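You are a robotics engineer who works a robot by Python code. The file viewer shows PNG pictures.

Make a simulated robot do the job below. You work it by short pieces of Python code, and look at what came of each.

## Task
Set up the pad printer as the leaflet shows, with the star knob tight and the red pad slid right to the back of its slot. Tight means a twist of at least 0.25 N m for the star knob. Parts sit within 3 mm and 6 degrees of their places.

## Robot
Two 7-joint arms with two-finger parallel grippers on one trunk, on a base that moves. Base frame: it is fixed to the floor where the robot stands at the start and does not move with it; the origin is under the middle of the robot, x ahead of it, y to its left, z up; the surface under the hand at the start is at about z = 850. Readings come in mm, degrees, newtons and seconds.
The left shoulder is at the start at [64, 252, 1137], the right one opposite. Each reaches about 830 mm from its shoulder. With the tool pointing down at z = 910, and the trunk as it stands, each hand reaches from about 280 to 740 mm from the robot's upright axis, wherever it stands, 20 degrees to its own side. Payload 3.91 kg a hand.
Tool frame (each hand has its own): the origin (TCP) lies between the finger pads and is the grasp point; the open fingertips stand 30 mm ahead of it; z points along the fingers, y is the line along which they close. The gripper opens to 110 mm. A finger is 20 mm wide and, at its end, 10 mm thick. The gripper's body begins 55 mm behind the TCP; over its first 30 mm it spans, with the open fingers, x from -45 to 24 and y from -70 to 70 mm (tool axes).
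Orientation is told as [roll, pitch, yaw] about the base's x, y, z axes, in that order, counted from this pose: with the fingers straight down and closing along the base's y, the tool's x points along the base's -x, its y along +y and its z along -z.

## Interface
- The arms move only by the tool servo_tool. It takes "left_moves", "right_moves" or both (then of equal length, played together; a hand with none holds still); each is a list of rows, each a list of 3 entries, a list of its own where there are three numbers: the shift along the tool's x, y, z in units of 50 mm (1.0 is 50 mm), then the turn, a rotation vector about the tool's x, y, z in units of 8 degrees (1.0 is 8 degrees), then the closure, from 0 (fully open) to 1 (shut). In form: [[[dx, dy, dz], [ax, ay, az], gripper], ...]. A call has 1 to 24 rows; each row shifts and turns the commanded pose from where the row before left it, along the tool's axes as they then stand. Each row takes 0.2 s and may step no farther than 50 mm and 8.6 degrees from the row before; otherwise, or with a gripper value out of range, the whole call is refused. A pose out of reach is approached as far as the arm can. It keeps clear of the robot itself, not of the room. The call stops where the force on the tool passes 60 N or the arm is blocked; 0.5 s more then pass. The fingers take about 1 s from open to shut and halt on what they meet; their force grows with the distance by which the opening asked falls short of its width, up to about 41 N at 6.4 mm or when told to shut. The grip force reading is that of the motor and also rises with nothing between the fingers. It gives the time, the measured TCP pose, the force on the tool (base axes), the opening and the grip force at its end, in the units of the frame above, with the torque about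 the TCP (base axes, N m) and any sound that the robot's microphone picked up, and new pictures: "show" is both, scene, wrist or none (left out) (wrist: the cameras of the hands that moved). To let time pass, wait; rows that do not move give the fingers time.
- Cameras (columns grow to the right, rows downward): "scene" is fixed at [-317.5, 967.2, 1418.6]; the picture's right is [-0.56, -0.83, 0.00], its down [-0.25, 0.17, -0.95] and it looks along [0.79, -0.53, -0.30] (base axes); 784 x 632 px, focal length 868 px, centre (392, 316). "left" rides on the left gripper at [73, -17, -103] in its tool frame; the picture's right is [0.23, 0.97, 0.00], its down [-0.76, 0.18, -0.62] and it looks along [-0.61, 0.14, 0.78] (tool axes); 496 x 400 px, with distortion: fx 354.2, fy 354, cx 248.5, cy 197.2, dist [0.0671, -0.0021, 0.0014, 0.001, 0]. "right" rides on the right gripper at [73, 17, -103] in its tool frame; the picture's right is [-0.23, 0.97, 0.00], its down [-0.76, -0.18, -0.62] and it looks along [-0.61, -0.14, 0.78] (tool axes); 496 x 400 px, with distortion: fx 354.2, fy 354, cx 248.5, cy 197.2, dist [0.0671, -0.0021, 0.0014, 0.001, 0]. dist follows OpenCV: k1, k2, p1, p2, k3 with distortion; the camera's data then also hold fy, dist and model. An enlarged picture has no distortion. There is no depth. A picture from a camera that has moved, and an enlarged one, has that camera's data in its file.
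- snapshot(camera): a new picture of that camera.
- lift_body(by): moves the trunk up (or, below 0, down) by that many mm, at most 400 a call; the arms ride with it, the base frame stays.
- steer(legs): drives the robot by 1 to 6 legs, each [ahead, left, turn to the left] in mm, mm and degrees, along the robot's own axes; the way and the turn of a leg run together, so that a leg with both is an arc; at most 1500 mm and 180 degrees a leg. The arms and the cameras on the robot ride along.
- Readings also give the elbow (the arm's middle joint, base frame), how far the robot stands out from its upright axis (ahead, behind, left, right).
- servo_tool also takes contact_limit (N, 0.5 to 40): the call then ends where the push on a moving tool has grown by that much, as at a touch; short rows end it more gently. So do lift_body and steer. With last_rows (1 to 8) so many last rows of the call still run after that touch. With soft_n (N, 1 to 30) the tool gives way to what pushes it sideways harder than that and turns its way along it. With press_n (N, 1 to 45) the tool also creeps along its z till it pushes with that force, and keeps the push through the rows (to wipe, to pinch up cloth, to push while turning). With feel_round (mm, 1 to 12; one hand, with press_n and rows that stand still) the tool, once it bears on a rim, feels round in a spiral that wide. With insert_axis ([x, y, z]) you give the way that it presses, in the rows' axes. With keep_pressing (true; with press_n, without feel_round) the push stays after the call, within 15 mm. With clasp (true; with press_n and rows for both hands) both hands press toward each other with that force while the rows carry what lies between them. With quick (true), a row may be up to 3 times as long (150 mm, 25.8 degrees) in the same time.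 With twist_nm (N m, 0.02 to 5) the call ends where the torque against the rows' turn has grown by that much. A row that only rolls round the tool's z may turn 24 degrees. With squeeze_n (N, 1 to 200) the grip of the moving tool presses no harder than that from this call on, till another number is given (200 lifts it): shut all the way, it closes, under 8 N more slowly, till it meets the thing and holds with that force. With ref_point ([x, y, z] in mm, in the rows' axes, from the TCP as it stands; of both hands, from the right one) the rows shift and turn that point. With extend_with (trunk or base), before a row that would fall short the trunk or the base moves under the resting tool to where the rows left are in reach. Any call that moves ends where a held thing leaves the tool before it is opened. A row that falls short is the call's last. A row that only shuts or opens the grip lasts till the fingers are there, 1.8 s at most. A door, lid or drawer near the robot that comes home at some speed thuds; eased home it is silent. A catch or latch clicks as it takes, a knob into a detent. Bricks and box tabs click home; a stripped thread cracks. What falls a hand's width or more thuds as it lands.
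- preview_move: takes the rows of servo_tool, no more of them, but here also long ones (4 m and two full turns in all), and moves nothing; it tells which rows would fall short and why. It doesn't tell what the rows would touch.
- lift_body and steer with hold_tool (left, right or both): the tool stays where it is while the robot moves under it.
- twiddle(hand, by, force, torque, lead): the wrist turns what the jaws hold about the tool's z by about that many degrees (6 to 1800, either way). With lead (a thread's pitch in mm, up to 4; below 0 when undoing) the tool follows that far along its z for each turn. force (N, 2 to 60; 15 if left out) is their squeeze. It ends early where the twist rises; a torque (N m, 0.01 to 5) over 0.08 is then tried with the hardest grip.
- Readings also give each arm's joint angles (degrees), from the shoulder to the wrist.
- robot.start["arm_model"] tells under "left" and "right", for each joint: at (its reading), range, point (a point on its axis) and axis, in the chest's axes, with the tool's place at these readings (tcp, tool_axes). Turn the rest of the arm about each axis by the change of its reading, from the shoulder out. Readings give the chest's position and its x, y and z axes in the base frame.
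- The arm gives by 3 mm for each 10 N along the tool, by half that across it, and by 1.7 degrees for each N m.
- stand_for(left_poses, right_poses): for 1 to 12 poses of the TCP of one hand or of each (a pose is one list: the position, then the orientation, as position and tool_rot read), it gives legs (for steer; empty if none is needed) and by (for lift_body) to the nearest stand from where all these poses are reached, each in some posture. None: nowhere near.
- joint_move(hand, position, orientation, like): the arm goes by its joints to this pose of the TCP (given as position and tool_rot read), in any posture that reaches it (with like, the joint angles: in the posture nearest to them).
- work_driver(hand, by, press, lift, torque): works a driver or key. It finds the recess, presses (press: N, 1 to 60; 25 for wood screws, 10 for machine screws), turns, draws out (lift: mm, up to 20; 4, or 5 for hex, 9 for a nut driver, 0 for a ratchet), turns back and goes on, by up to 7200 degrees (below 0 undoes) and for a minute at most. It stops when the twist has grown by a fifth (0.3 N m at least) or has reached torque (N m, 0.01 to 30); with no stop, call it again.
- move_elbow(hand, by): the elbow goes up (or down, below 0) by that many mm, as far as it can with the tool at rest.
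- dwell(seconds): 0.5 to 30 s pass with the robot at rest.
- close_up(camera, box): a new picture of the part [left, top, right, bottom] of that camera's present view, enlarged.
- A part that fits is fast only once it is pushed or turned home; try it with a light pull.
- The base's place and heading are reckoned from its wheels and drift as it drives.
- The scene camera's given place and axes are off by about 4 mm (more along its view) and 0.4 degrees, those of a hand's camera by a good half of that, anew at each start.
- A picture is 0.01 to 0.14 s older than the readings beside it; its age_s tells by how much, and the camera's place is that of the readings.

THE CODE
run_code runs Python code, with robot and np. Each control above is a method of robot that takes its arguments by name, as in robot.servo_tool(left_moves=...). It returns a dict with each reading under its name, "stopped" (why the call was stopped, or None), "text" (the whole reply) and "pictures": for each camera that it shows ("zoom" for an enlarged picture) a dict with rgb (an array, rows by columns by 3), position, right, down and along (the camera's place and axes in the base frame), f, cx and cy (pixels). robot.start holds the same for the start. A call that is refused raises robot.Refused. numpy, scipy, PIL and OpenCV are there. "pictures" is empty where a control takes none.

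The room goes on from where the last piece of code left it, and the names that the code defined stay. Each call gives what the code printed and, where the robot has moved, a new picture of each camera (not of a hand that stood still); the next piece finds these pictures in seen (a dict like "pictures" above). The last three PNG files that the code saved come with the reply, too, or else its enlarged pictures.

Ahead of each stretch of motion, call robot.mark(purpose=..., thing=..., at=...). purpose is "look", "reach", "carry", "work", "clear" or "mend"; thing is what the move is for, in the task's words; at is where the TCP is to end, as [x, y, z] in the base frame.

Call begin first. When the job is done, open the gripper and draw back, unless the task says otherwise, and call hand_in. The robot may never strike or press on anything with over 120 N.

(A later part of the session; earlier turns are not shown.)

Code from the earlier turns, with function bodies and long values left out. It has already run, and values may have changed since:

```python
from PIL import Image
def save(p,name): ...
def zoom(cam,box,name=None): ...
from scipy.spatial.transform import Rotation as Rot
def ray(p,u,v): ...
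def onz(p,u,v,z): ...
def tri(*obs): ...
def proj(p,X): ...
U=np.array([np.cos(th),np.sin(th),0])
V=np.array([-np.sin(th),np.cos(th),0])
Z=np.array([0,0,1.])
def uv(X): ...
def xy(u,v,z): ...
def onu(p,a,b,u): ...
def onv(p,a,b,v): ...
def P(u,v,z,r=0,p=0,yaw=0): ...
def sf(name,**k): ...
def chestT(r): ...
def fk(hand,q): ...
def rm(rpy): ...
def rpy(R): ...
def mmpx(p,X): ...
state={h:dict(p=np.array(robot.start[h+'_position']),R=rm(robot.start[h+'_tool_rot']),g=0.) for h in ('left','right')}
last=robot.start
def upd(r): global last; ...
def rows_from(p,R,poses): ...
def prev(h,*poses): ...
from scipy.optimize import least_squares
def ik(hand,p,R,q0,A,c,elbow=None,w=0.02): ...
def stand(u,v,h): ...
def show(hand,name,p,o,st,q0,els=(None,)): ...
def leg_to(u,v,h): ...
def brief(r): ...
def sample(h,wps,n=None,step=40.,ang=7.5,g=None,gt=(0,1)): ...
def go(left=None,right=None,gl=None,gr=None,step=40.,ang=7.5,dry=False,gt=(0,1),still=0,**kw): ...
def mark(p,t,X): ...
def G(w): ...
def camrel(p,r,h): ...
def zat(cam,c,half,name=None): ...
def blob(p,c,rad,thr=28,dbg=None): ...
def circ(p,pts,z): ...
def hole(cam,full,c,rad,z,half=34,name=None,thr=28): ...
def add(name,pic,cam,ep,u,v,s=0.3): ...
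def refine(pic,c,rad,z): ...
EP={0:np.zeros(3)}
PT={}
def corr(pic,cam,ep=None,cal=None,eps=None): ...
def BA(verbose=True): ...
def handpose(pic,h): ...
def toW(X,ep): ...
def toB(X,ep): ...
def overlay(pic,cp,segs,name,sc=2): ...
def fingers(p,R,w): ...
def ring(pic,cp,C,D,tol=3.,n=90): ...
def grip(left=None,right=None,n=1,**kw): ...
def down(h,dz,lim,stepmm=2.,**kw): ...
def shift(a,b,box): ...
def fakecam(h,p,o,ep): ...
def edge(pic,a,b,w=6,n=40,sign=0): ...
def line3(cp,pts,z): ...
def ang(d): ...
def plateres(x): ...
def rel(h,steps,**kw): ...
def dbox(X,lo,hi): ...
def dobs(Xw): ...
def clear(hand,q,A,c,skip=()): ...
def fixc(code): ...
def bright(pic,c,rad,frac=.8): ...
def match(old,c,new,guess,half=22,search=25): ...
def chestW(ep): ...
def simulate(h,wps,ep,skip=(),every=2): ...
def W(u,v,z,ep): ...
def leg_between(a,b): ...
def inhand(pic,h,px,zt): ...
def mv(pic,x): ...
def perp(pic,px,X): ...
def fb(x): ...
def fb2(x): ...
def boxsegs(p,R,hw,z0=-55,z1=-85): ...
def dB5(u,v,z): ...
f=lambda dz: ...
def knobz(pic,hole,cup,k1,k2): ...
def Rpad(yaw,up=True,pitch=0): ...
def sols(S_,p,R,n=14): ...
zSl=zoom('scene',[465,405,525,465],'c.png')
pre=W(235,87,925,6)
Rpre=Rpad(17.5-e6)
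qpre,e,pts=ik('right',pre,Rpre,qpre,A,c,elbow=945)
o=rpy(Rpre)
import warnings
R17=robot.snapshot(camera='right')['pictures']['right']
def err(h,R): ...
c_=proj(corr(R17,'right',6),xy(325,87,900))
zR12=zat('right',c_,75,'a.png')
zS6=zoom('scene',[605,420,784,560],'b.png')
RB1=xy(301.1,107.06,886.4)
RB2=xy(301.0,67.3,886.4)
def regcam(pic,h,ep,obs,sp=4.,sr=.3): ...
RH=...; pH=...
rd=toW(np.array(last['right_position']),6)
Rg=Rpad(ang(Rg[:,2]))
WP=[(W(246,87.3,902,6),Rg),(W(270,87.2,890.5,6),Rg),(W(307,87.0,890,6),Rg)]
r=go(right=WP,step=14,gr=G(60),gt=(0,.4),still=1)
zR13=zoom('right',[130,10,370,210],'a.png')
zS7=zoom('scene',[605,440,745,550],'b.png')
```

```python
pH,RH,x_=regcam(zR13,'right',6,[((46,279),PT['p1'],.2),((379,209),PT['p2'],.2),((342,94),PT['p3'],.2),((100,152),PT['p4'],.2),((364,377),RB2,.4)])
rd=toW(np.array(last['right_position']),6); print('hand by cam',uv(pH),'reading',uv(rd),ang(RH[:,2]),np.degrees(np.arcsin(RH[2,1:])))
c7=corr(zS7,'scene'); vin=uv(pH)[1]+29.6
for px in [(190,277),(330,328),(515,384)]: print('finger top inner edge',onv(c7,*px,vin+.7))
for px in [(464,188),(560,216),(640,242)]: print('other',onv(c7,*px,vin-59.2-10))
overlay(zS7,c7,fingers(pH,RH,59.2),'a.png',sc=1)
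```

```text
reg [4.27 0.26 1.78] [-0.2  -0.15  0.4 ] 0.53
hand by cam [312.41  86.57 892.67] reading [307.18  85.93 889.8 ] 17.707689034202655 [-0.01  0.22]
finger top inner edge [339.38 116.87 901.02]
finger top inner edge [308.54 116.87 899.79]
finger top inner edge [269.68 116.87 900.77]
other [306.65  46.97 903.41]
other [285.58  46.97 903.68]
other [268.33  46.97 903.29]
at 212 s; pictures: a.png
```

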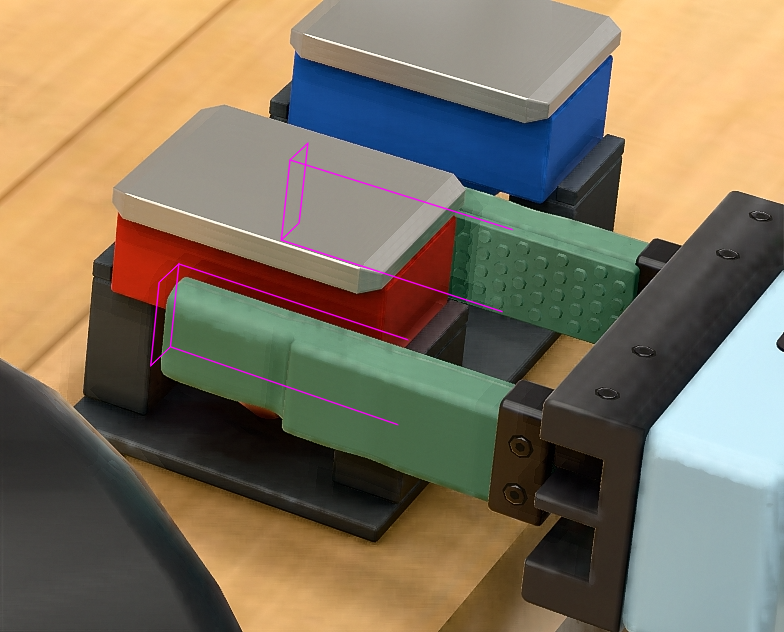

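```python
mark('reach','red pad',state['right']['p'])
r=rel('right',[(0.5*V,None,G(47)),([0,0,0],None,1.),([0,0,0],None,1.)],squeeze_n=38); print(err('right',Rg))
zR14=zoom('right',[130,10,370,210],'a.png'); zS8b=zoom('scene',[605,440,745,550],'b.png')
RS=Rpad(ang(Rg[:,2])+0.1)
pr=state['right']['p']
WP=[(pr+[0,0,48],Rg),(W(310,150,985,6),RS),(W(322,270,1003,6),RS),(W(338,327.4,1002,6),RS)]
simulate('right',WP+[(W(425,327.4,1002,6),RS)],6,every=2,skip=('block',)); go(right=WP+[(W(425,327.4,1002,6),RS)],dry=True)
```

```text
t 213.5 stopped None base [-307.5, 318.4, 15.2]
  left uvz [ 114.26  815.71 1057.2 ] rot [-0.3, 0.0, 96.5] F [0.9, -0.5, 0.4] T [0.0, 0.01, 0.03] w 70.1 0.2 elbow [-159.  957. 1248.] q [ 66. 114. -27. 134. -67.  87. -69.]
  right uvz [307.11  81.8  889.8 ] rot [133.4, 89.6, -29.8] F [-0.8, 0.5, 0.5] T [0.0, -0.02, 0.04] w 39.4 40.6 elbow [-125. -100.  905.] q [ 28.  50. -32. 122. -49. -43. -91.]
  > right joints allow a turn about the tool's z of: [240.0, -100.0]
[-0.2  -0.35  0.24]
[307.  86. 910.] [ 29.  52. -32. 125. -44. -45. -94.] 0.0 [-119. -110.  917.] [(223, 'body', 'holder'), (248, 'body', 'head')]
[308. 114. 969.] [  38.   52.  -35.  133.  -32.  -54. -105.] 0.0 [ -86. -110.  923.] [(192, 'body', 'holder'), (204, 'body', 'head')]
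[312. 187. 994.] [  47.   38.  -43.  135.  -31.  -65. -117.] 0.0 [-36. -53. 885.] [(157, 'body', 'holder'), (164, 'body', 'head')]
[ 320.  261. 1003.] [  53.   25.  -50.  130.  -36.  -71. -123.] 0.0 [  6.  19. 862.] [(145, 'body', 'holder'), (149, 'body', 'head')]
[ 339.  330. 1002.] [  57.   13.  -54.  120.  -41.  -73. -124.] 0.0 [ 35.  85. 857.] [(127, 'body', 'holder'), (132, 'body', 'head')]
[ 404.  333. 1002.] [  63.   11.  -52.  108.  -37.  -66. -121.] 0.0 [ 65.  96. 876.] [(62, 'body', 'holder'), (75, 'body', 'head')]
[ 425.  327. 1002.] [  64.   11.  -51.  104.  -36.  -63. -120.] 0.0 [ 73.  95. 884.] [(41, 'body', 'holder'), (59, 'body', 'head')]
12 rows: every row is in reach
at 214 s; pictures: scene, right, a.png, b.png
```

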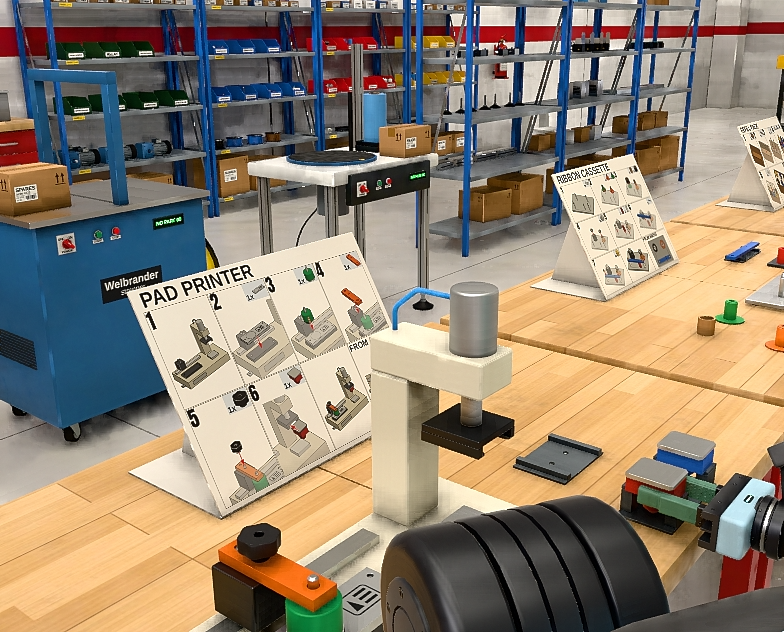

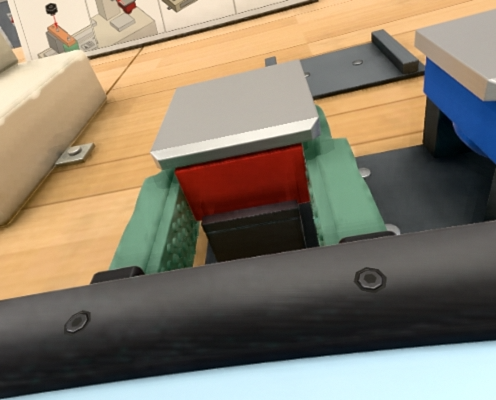

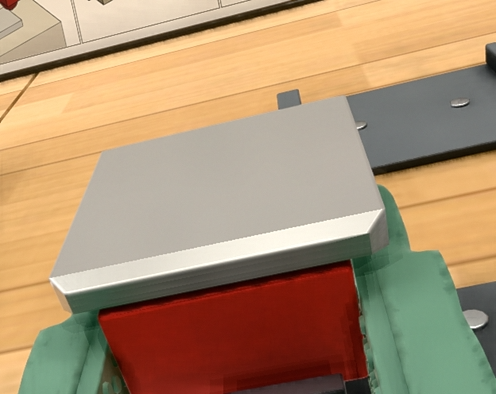

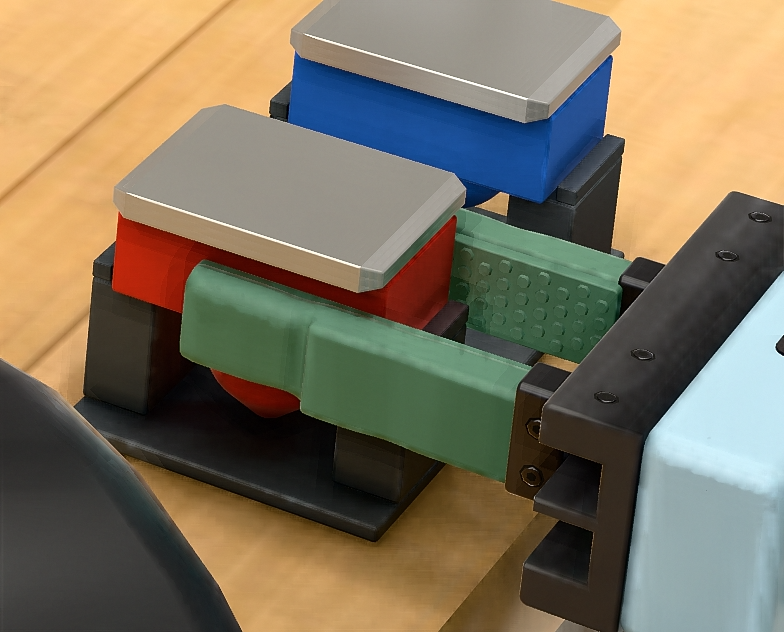

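```python
WP[-1]=(W(348,326.5,1002.2,6),RS); WP[-2]=(W(322,275,1002,6),RS)
mark('carry','red pad',W(425,327,1002,6))
r=go(right=WP,step=24,still=1); print(err('right',RS))
R19=robot.snapshot(camera='right')['pictures']['right']; zR15=zoom('right',[130,10,370,210],'a.png'); zS9=zoom('scene',[455,395,595,505],'b.png')
```

```text
t 217.0 stopped None base [-307.5, 318.4, 15.2]
  left uvz [ 114.33  815.59 1057.1 ] rot [-0.3, 0.0, 96.4] F [-0.4, -0.7, 0.4] T [-0.02, -0.01, 0.02] w 70.1 0.1 elbow [-159.  957. 1248.] q [ 66. 114. -27. 134. -67.  87. -69.]
  right uvz [ 351.27  321.91 1001.7 ] rot [-64.8, 89.9, 132.0] F [-0.1, -0.4, -1.1] T [0.02, 0.04, -0.01] w 39.4 40.4 elbow [ 37.  85. 861.] q [  57.   13.  -54.  118.  -40.  -72. -124.]
  > right joints allow a turn about the tool's z of: [100.0, -140.0]
[0.07 0.07 0.14]
at 217 s; pictures: scene, right, a.png, b.png
```

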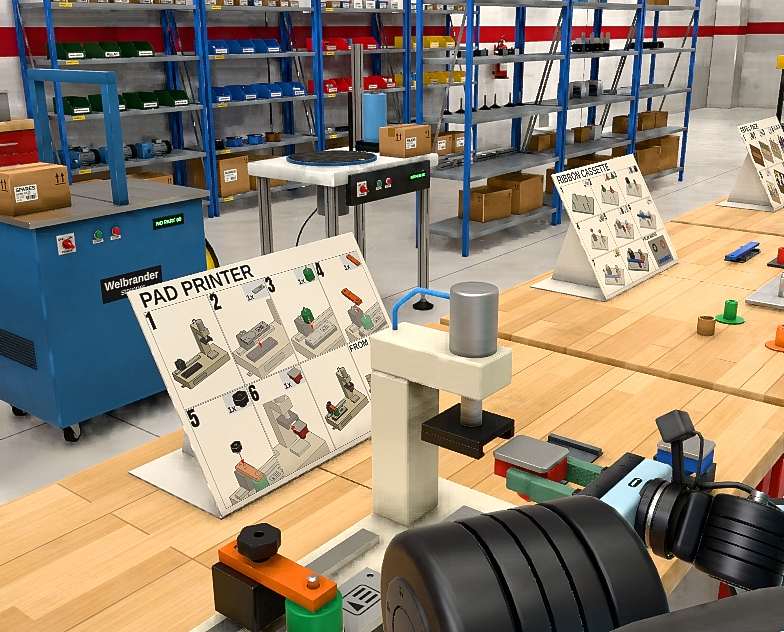

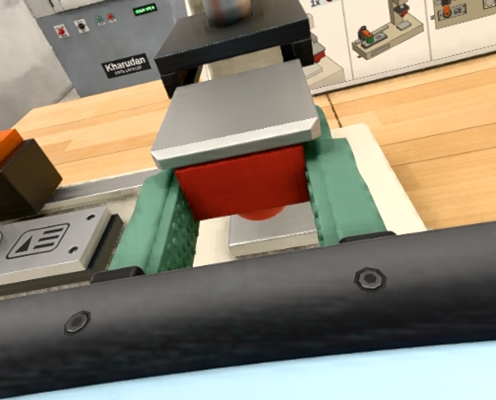

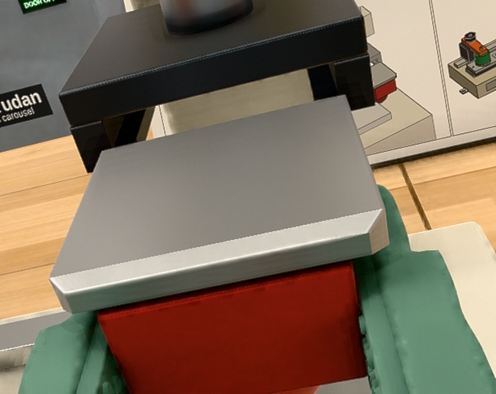

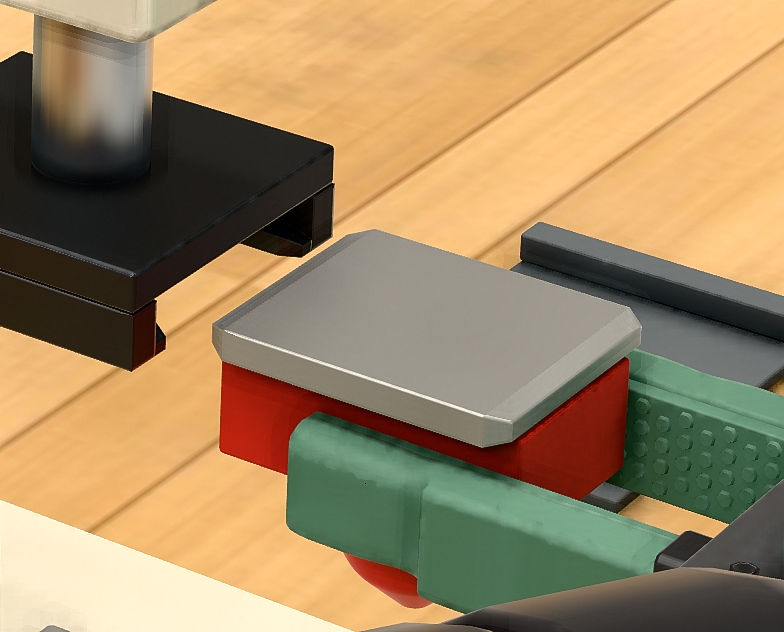

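```python
def gam(p,name,g=.55): Image.fromarray(np.clip((p['rgb']/255.)**g*270,0,255).astype(np.uint8)).save(name)
zm1=zoom('right',[145,40,225,105]); gam(zm1,'a.png'); zm2=zoom('right',[260,10,335,75]); gam(zm2,'b.png'); zlf=zoom('right',[410,0,496,65],'c.png')
```

```text
at 217 s; pictures: a.png, b.png, c.png
```

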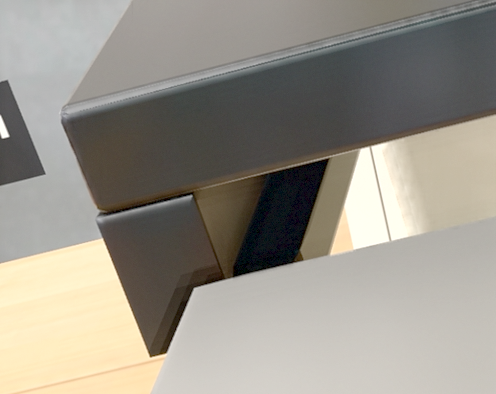

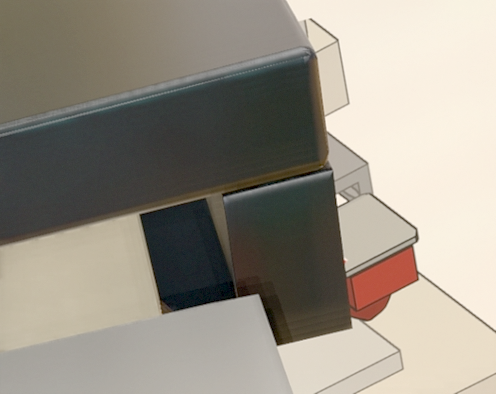

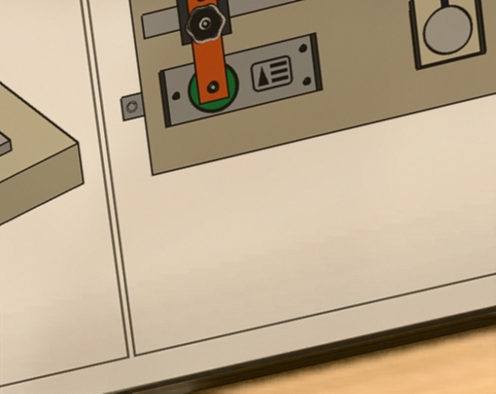

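```python
def slotfit(hobs,pobs_h,pobs_s,x0=None):
    cSl=corr(zSl,'scene')
    sob=[((219,577),(1,'o','b')),((263,445),(1,'i','t')),((220,472),(1,'o','t')),((560,250),(-1,'i','t')),((597,225),(-1,'o','t')),((594,324),(-1,'o','b')),((263,548),(1,'i','b'))]
    def Hp(x,k):
        a=np.radians(x[9]); n=np.array([-np.sin(a),np.cos(a),0]); return x[6:9]+n*k[0]*(x[10] if k[1]=='o' else x[11])-Z*(x[12] if k[2]=='b' else 0)
    def Pp(x,k):
        R=Rot.from_euler('xyz',x[16:19],degrees=True).as_matrix(); return x[13:16]+R@np.array({'p1':(-51.6,x[19],0),'p2':(-51.6,-x[19],0),'p3':(0,-x[19],0),'p4':(0,x[19],0)}[k])
    def f(x):
        r_=[perp(cSl,px,Hp(x,k))/.2 for px,k in sob]+[perp(mv(c_,x),px,Hp(x,k))/.15 for c_,px,k in hobs]
        r_+=[perp(mv(c_,x),px,Pp(x,k))/.15 for c_,px,k in pobs_h]+[perp(c_,px,Pp(x,k))/.25 for c_,px,k in pobs_s]
        r_+=[x[:3]/5,x[3:6]/.4,(x[6:9]-xy(411,327.4,1026.4))/.6,[(x[9]-17.6)/.15]]
        return np.concatenate(r_)
    s=least_squares(f,np.r_[np.zeros(6),xy(411,327.4,1026.4),17.6,34,26.7,10.8,xy(400,327,1026),0,0,17.6,25.65]); x=s.x
    print('rms',round(np.sqrt((s.fun**2).mean()),2),'cam',uv(x[:3]),x[3:6]); print('slot',uv(x[6:9]),x[9:13]); print('pad',uv(x[13:16]),x[16:])
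    a=np.radians(x[9]); e=x[13:16]-x[6:9]; print('pad-slot: along',e@[np.cos(a),np.sin(a),0],'side',e@[-np.sin(a),np.cos(a),0],'up',e[2]); return x
m1_,m2_,m3_,s9=corr(zm1,'right',6),corr(zm2,'right',6),corr(zR15,'right',6),corr(zS9,'scene')
xs=slotfit([(m1_,(98,214),(1,'o','t')),(m1_,(191,195),(1,'i','t')),(m1_,(150,356),(1,'o','b')),(m2_,(224,195),(-1,'i','t')),(m2_,(332,168),(-1,'o','t')),(m2_,(351,327),(-1,'o','b')),(m2_,(277,345),(-1,'i','b'))],
  [(m3_,(50,278),'p1'),(m3_,(384,208),'p2'),(m2_,(258,294),'p3'),(m1_,(194,288),'p4')],[(s9,(490,416),'p1'),(s9,(627,307),'p2'),(s9,(375,230),'p3'),(s9,(227,328),'p4')])
```

```text
rms 1.34 cam [ 5.62 -1.58 -0.01] [ 0.25 -0.15  0.61]
slot [ 411.01  327.31 1026.66] [17.71 33.66 26.85 10.86]
pad [ 397.57  326.48 1024.3 ] [ 0.52  0.23 18.19 25.51]
pad-slot: along -13.441427550728932 side -0.8968987980758955 up -2.3677350432858475
at 217 s; pictures: none, as the robot has not moved
```

```python
def dB6(u,v,z): return Rot.from_euler('z',-EP[6][2],degrees=True).apply(xy(u,v,z))
p0=state['right']['p'].copy(); mark('work','red pad',p0+dB6(76,1,1.7))
r=rel('right',[(dB6(3,.7,.9),-.2*U-.1*V-.22*Z),(dB6(3,.55,.75),-.2*U-.1*V-.22*Z),([0,0,0],)]); print(uv(state['right']['p']-p0),err('right',RS))
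zm3=zoom('right',[140,45,220,110]); gam(zm3,'a.png'); zm4=zoom('right',[262,15,337,80]); gam(zm4,'b.png'); zR16=zoom('right',[130,10,370,210]); zS10=zoom('scene',[455,395,595,505],'c.png')
```

```text
t 217.7 stopped None base [-307.5, 318.4, 15.2]
  left uvz [ 114.39  815.78 1057.1 ] rot [-0.3, 0.0, 96.5] F [0.1, 0.4, 0.3] T [-0.01, 0.03, -0.02] w 70.1 0.1 elbow [-159.  957. 1248.] q [ 66. 114. -27. 134. -67.  87. -69.]
  right uvz [ 356.8   321.79 1003.6 ] rot [117.5, 89.6, -46.4] F [-0.2, 0.5, -1.4] T [-0.02, 0.04, 0.0] w 39.4 40.5 elbow [ 42.  84. 864.] q [  58.   12.  -54.  117.  -40.  -72. -124.]
  > right joints allow a turn about the tool's z of: [100.0, -140.0]
[ 5.54 -0.12  1.9 ] [-0.29 -0.28 -0.56]
at 218 s; pictures: scene, right, a.png, b.png, c.png
```

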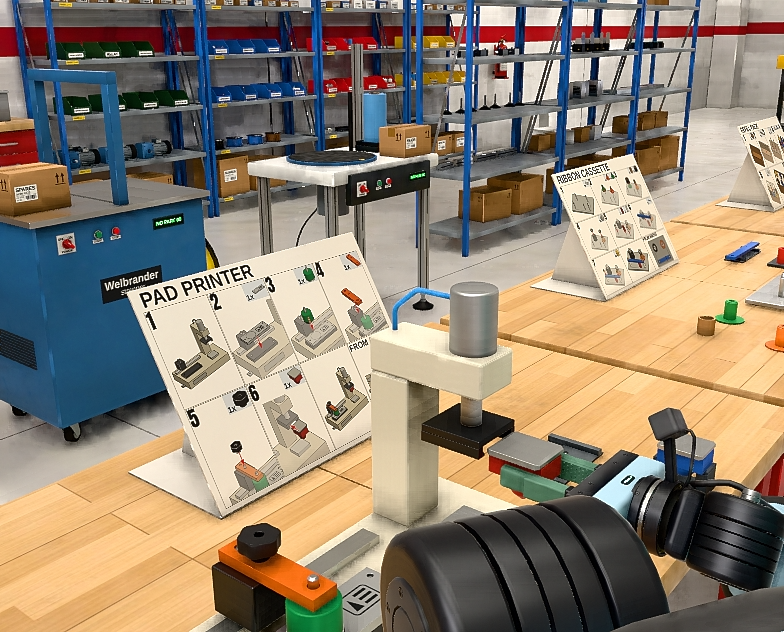

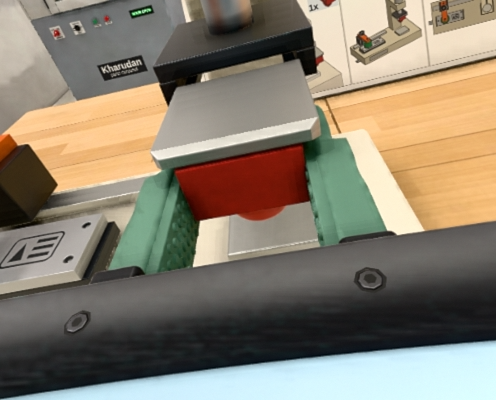

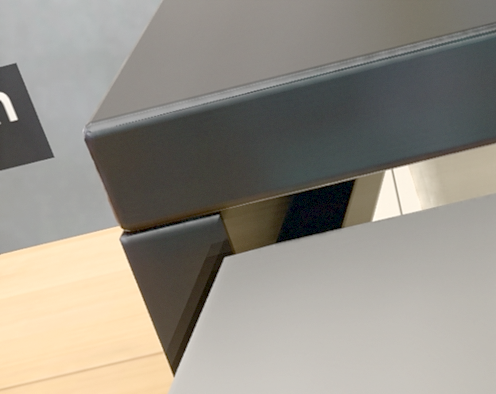

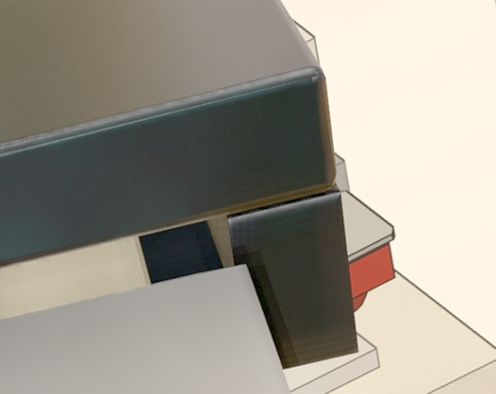

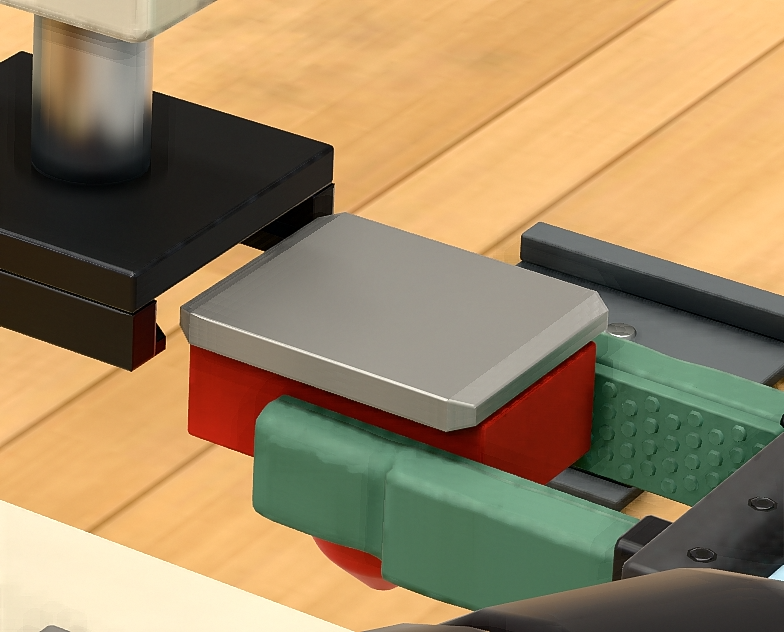

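```python
m1_,m2_,m3_,s9=corr(zm3,'right',6),corr(zm4,'right',6),corr(zR16,'right',6),corr(zS10,'scene')
xs=slotfit([(m1_,(121,235),(1,'o','t')),(m1_,(219,215),(1,'i','t')),(m2_,(229,217),(-1,'i','t')),(m2_,(339,190),(-1,'o','t')),(m2_,(358,351),(-1,'o','b')),(m2_,(283,369),(-1,'i','b'))],
  [(m3_,(50,278),'p1'),(m3_,(384,208),'p2'),(m2_,(246,264),'p3'),(m1_,(224,257),'p4')],[(s9,(450,401),'p1'),(s9,(597,290),'p2'),(s9,(346,213),'p3'),(s9,(193,313),'p4')])
```

```text
rms 1.39 cam [ 5.23 -0.74  1.01] [0.21 0.02 0.42]
slot [ 410.99  327.32 1026.68] [17.73 33.7  26.92 10.92]
pad [ 403.89  326.95 1025.86] [-0.01  0.15 17.42 25.75]
pad-slot: along -7.107709416010623 side -0.40239780739478526 up -0.8244704968246879
at 218 s; pictures: none, as the robot has not moved
```

```python
a=np.radians(17.73-EP[6][2]); dS=np.array([np.cos(a),np.sin(a),0])
p0=state['right']['p'].copy(); mark('work','red pad',p0+68*dS)
r=rel('right',[(3*dS+dB6(0,.2,.25),[0,0,.2]),(4*dS,)]+[(5*dS,)]*11+[(3*dS,)]*6,contact_limit=15); print(uv(state['right']['p']-p0),err('right',RS))
zS11=zoom('scene',[410,385,550,495],'a.png'); zR17=zoom('right',[130,60,370,260]); gam(zR17,'b.png',.7)
```

```text
t 221.8 stopped stopped in row 18 (right hand): the force on the tool changed by as much as was asked; the commanded pose now lies on the row's line, as far along as the tool got base [-307.4, 318.4, 15.2]
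  left uvz [ 113.85  815.43 1057.4 ] rot [-0.3, 0.0, 96.5] F [-0.5, -0.5, -0.4] T [0.01, -0.03, -0.01] w 70.1 0.1 elbow [-159.  957. 1248.] q [ 66. 114. -27. 134. -67.  87. -69.]
  right uvz [ 423.08  322.23 1003.7 ] rot [150.0, 89.6, -13.5] F [-3.9, -4.6, -0.5] T [0.06, -0.09, 0.08] w 39.4 41.0 elbow [ 74.  94. 882.] q [  64.   10.  -51.  105.  -37.  -64. -121.]
  > right joints allow a turn about the tool's z of: [90.0, -140.0]
  > stopped in row 18 (right hand): the force on the tool changed by as much as was asked; the commanded pose now lies on the row's line, as far along as the tool got
[66.28  0.44  0.1 ] [-0.09 -0.39 -0.16]
at 222 s; pictures: scene, right, a.png, b.png
```

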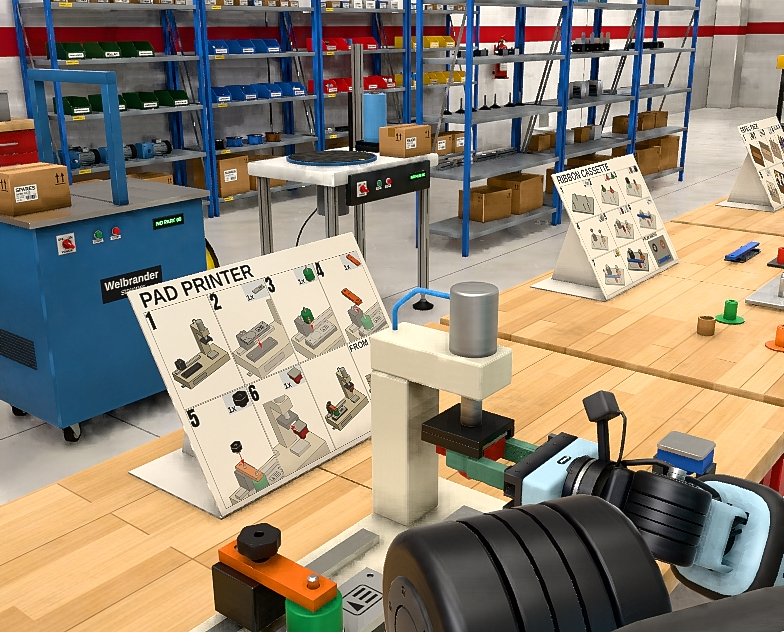

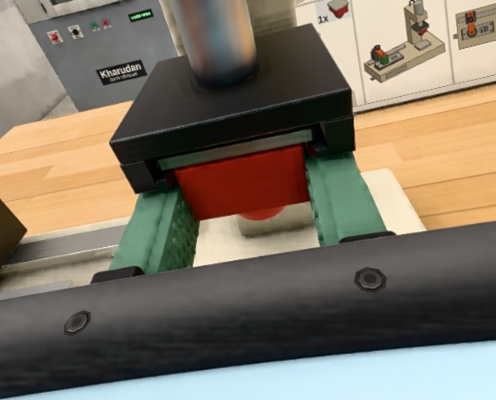

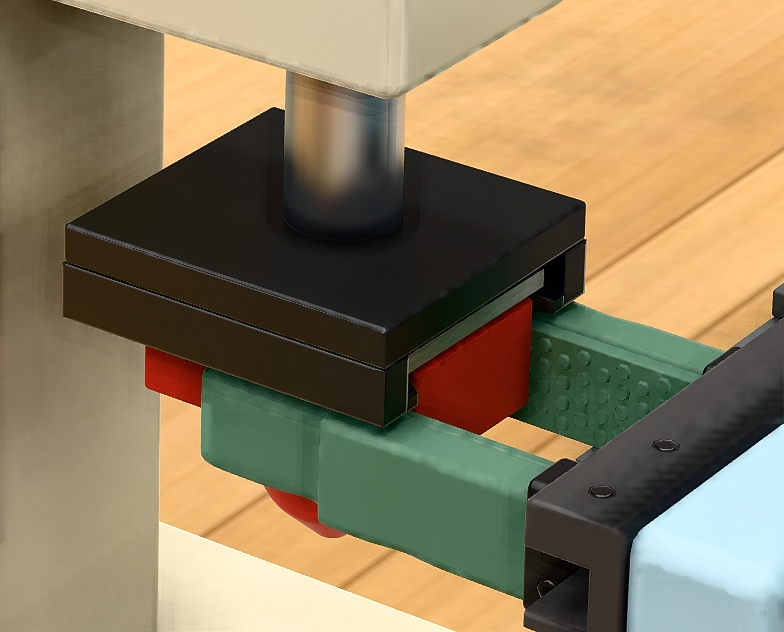

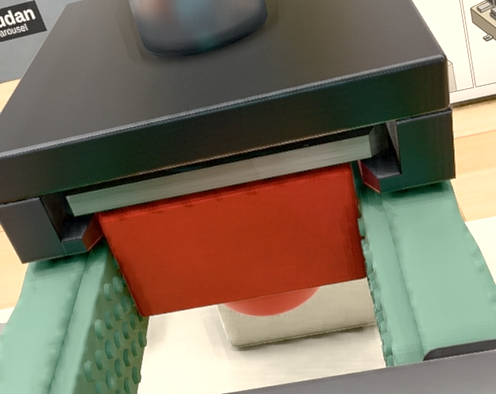

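```python
c11=corr(zS11,'scene')
print('ram',uv(onz(c11,344,211,1034.6)),circ(c11,[(285,218),(298,232),(320,240),(345,242),(372,238),(395,228),(403,216)],1034.6)[1],uv(circ(c11,[(285,218),(298,232),(320,240),(345,242),(372,238),(395,228),(403,216)],1034.6)[0]))
print('pad far-left bottom',onv(c11,146,388,347.2),'near-right bottom',onv(c11,528,403,307.5),'holder back',onv(c11,64,316,361))
```

```text
ram [ 443.95  325.07 1034.6 ] 21.70380537298699 [ 443.01  327.16 1034.6 ]
pad far-left bottom [472.4  347.2  998.19] near-right bottom [413.51 307.5  997.78] holder back [ 481.45  361.   1015.68]
at 222 s; pictures: none, as the robot has not moved
```

```python
p0=state['right']['p'].copy(); mark('clear','red pad',p0-130*dS+[0,0,-4])
r=rel('right',[([0,0,0],None,G(47)),([0,0,0],None,G(60)),([0,0,-1.5],None,G(62))])
Rk=state['right']['R']; p1=state['right']['p']
WP=[(p1-60*dS+[0,0,-2],Rk),(p1-140*dS-25*V+[0,0,-2],Rk)]
go(right=WP,dry=True)
r=go(right=WP,step=22,gl=None,gr=G(90),gt=(.5,1))
zS12=zoom('scene',[410,385,550,495],'a.png'); zS13=zoom('scene',[200,505,420,632],'b.png'); zR18=zoom('right',[80,0,320,160]); gam(zR18,'c.png',.7)
```

```text
t 224.4 stopped None base [-307.5, 318.4, 15.2]
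  left uvz [ 114.29  815.81 1057.1 ] rot [-0.3, 0.0, 96.5] F [-0.3, -0.5, -0.6] T [-0.01, -0.03, -0.03] w 70.1 0.0 elbow [-159.  957. 1248.] q [ 66. 114. -27. 134. -67.  87. -69.]
  right uvz [ 423.62  321.95 1000.8 ] rot [81.4, 89.5, -82.1] F [0.2, -0.1, 0.0] T [-0.03, -0.03, 0.01] w 62.3 0.0 elbow [ 75.  94. 881.] q [  64.   10.  -51.  105.  -36.  -64. -121.]
  > right joints allow a turn about the tool's z of: [90.0, -140.0]
5 rows: every row is in reach
t 226.4 stopped None base [-307.5, 318.4, 15.2]
  left uvz [ 114.29  815.81 1057.2 ] rot [-0.3, 0.0, 96.5] F [-0.7, 0.2, -0.1] T [0.03, 0.01, 0.01] w 70.1 0.1 elbow [-159.  957. 1248.] q [ 66. 114. -27. 134. -67.  87. -69.]
  right uvz [ 283.5   300.71 1000.3 ] rot [66.3, 89.5, -97.4] F [-0.5, 0.7, -0.2] T [0.0, 0.04, -0.01] w 90.2 0.1 elbow [ -1.  59. 843.] q [  50.   18.  -56.  132.  -44.  -77. -127.]
  > right joints allow a turn about the tool's z of: [110.0, -150.0]
at 226 s; pictures: scene, right, a.png, b.png, c.png
```

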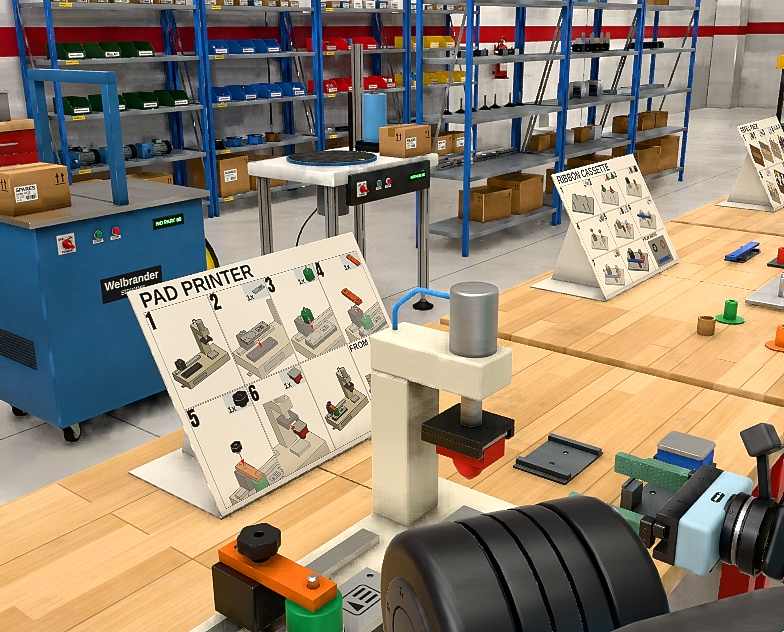

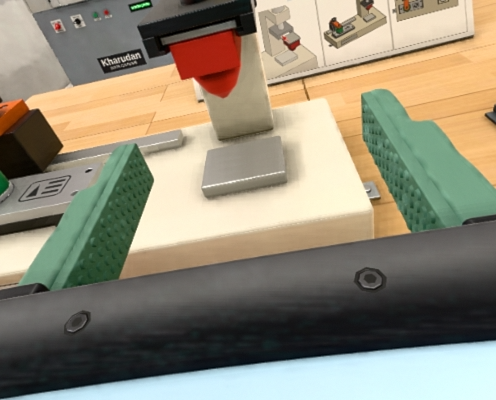

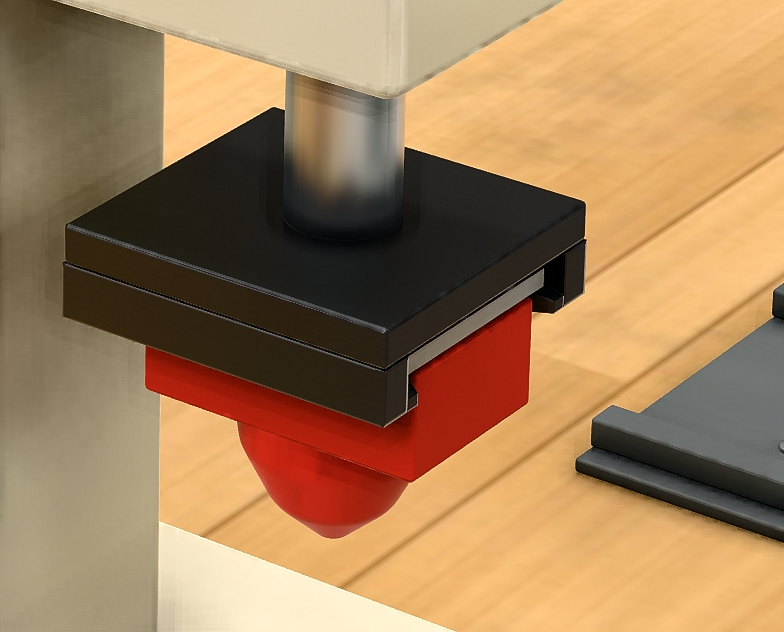

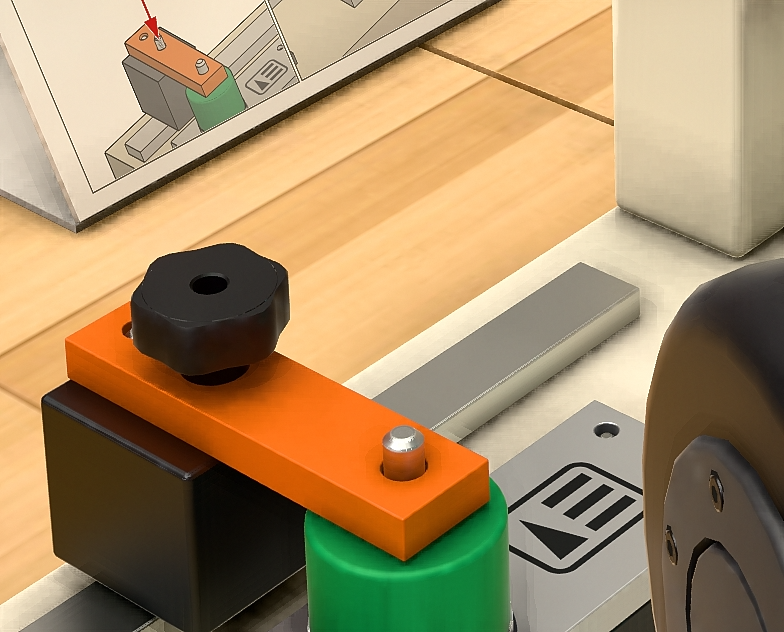

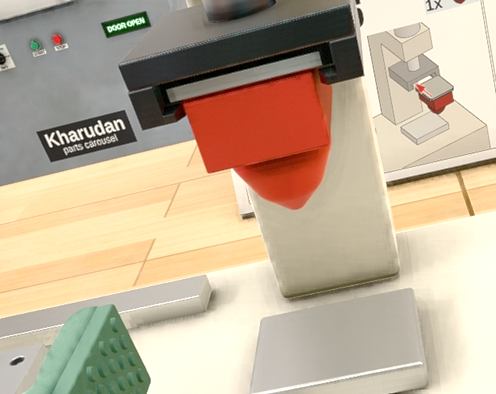

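Request:
hand_in()

```text
Handed in.
```

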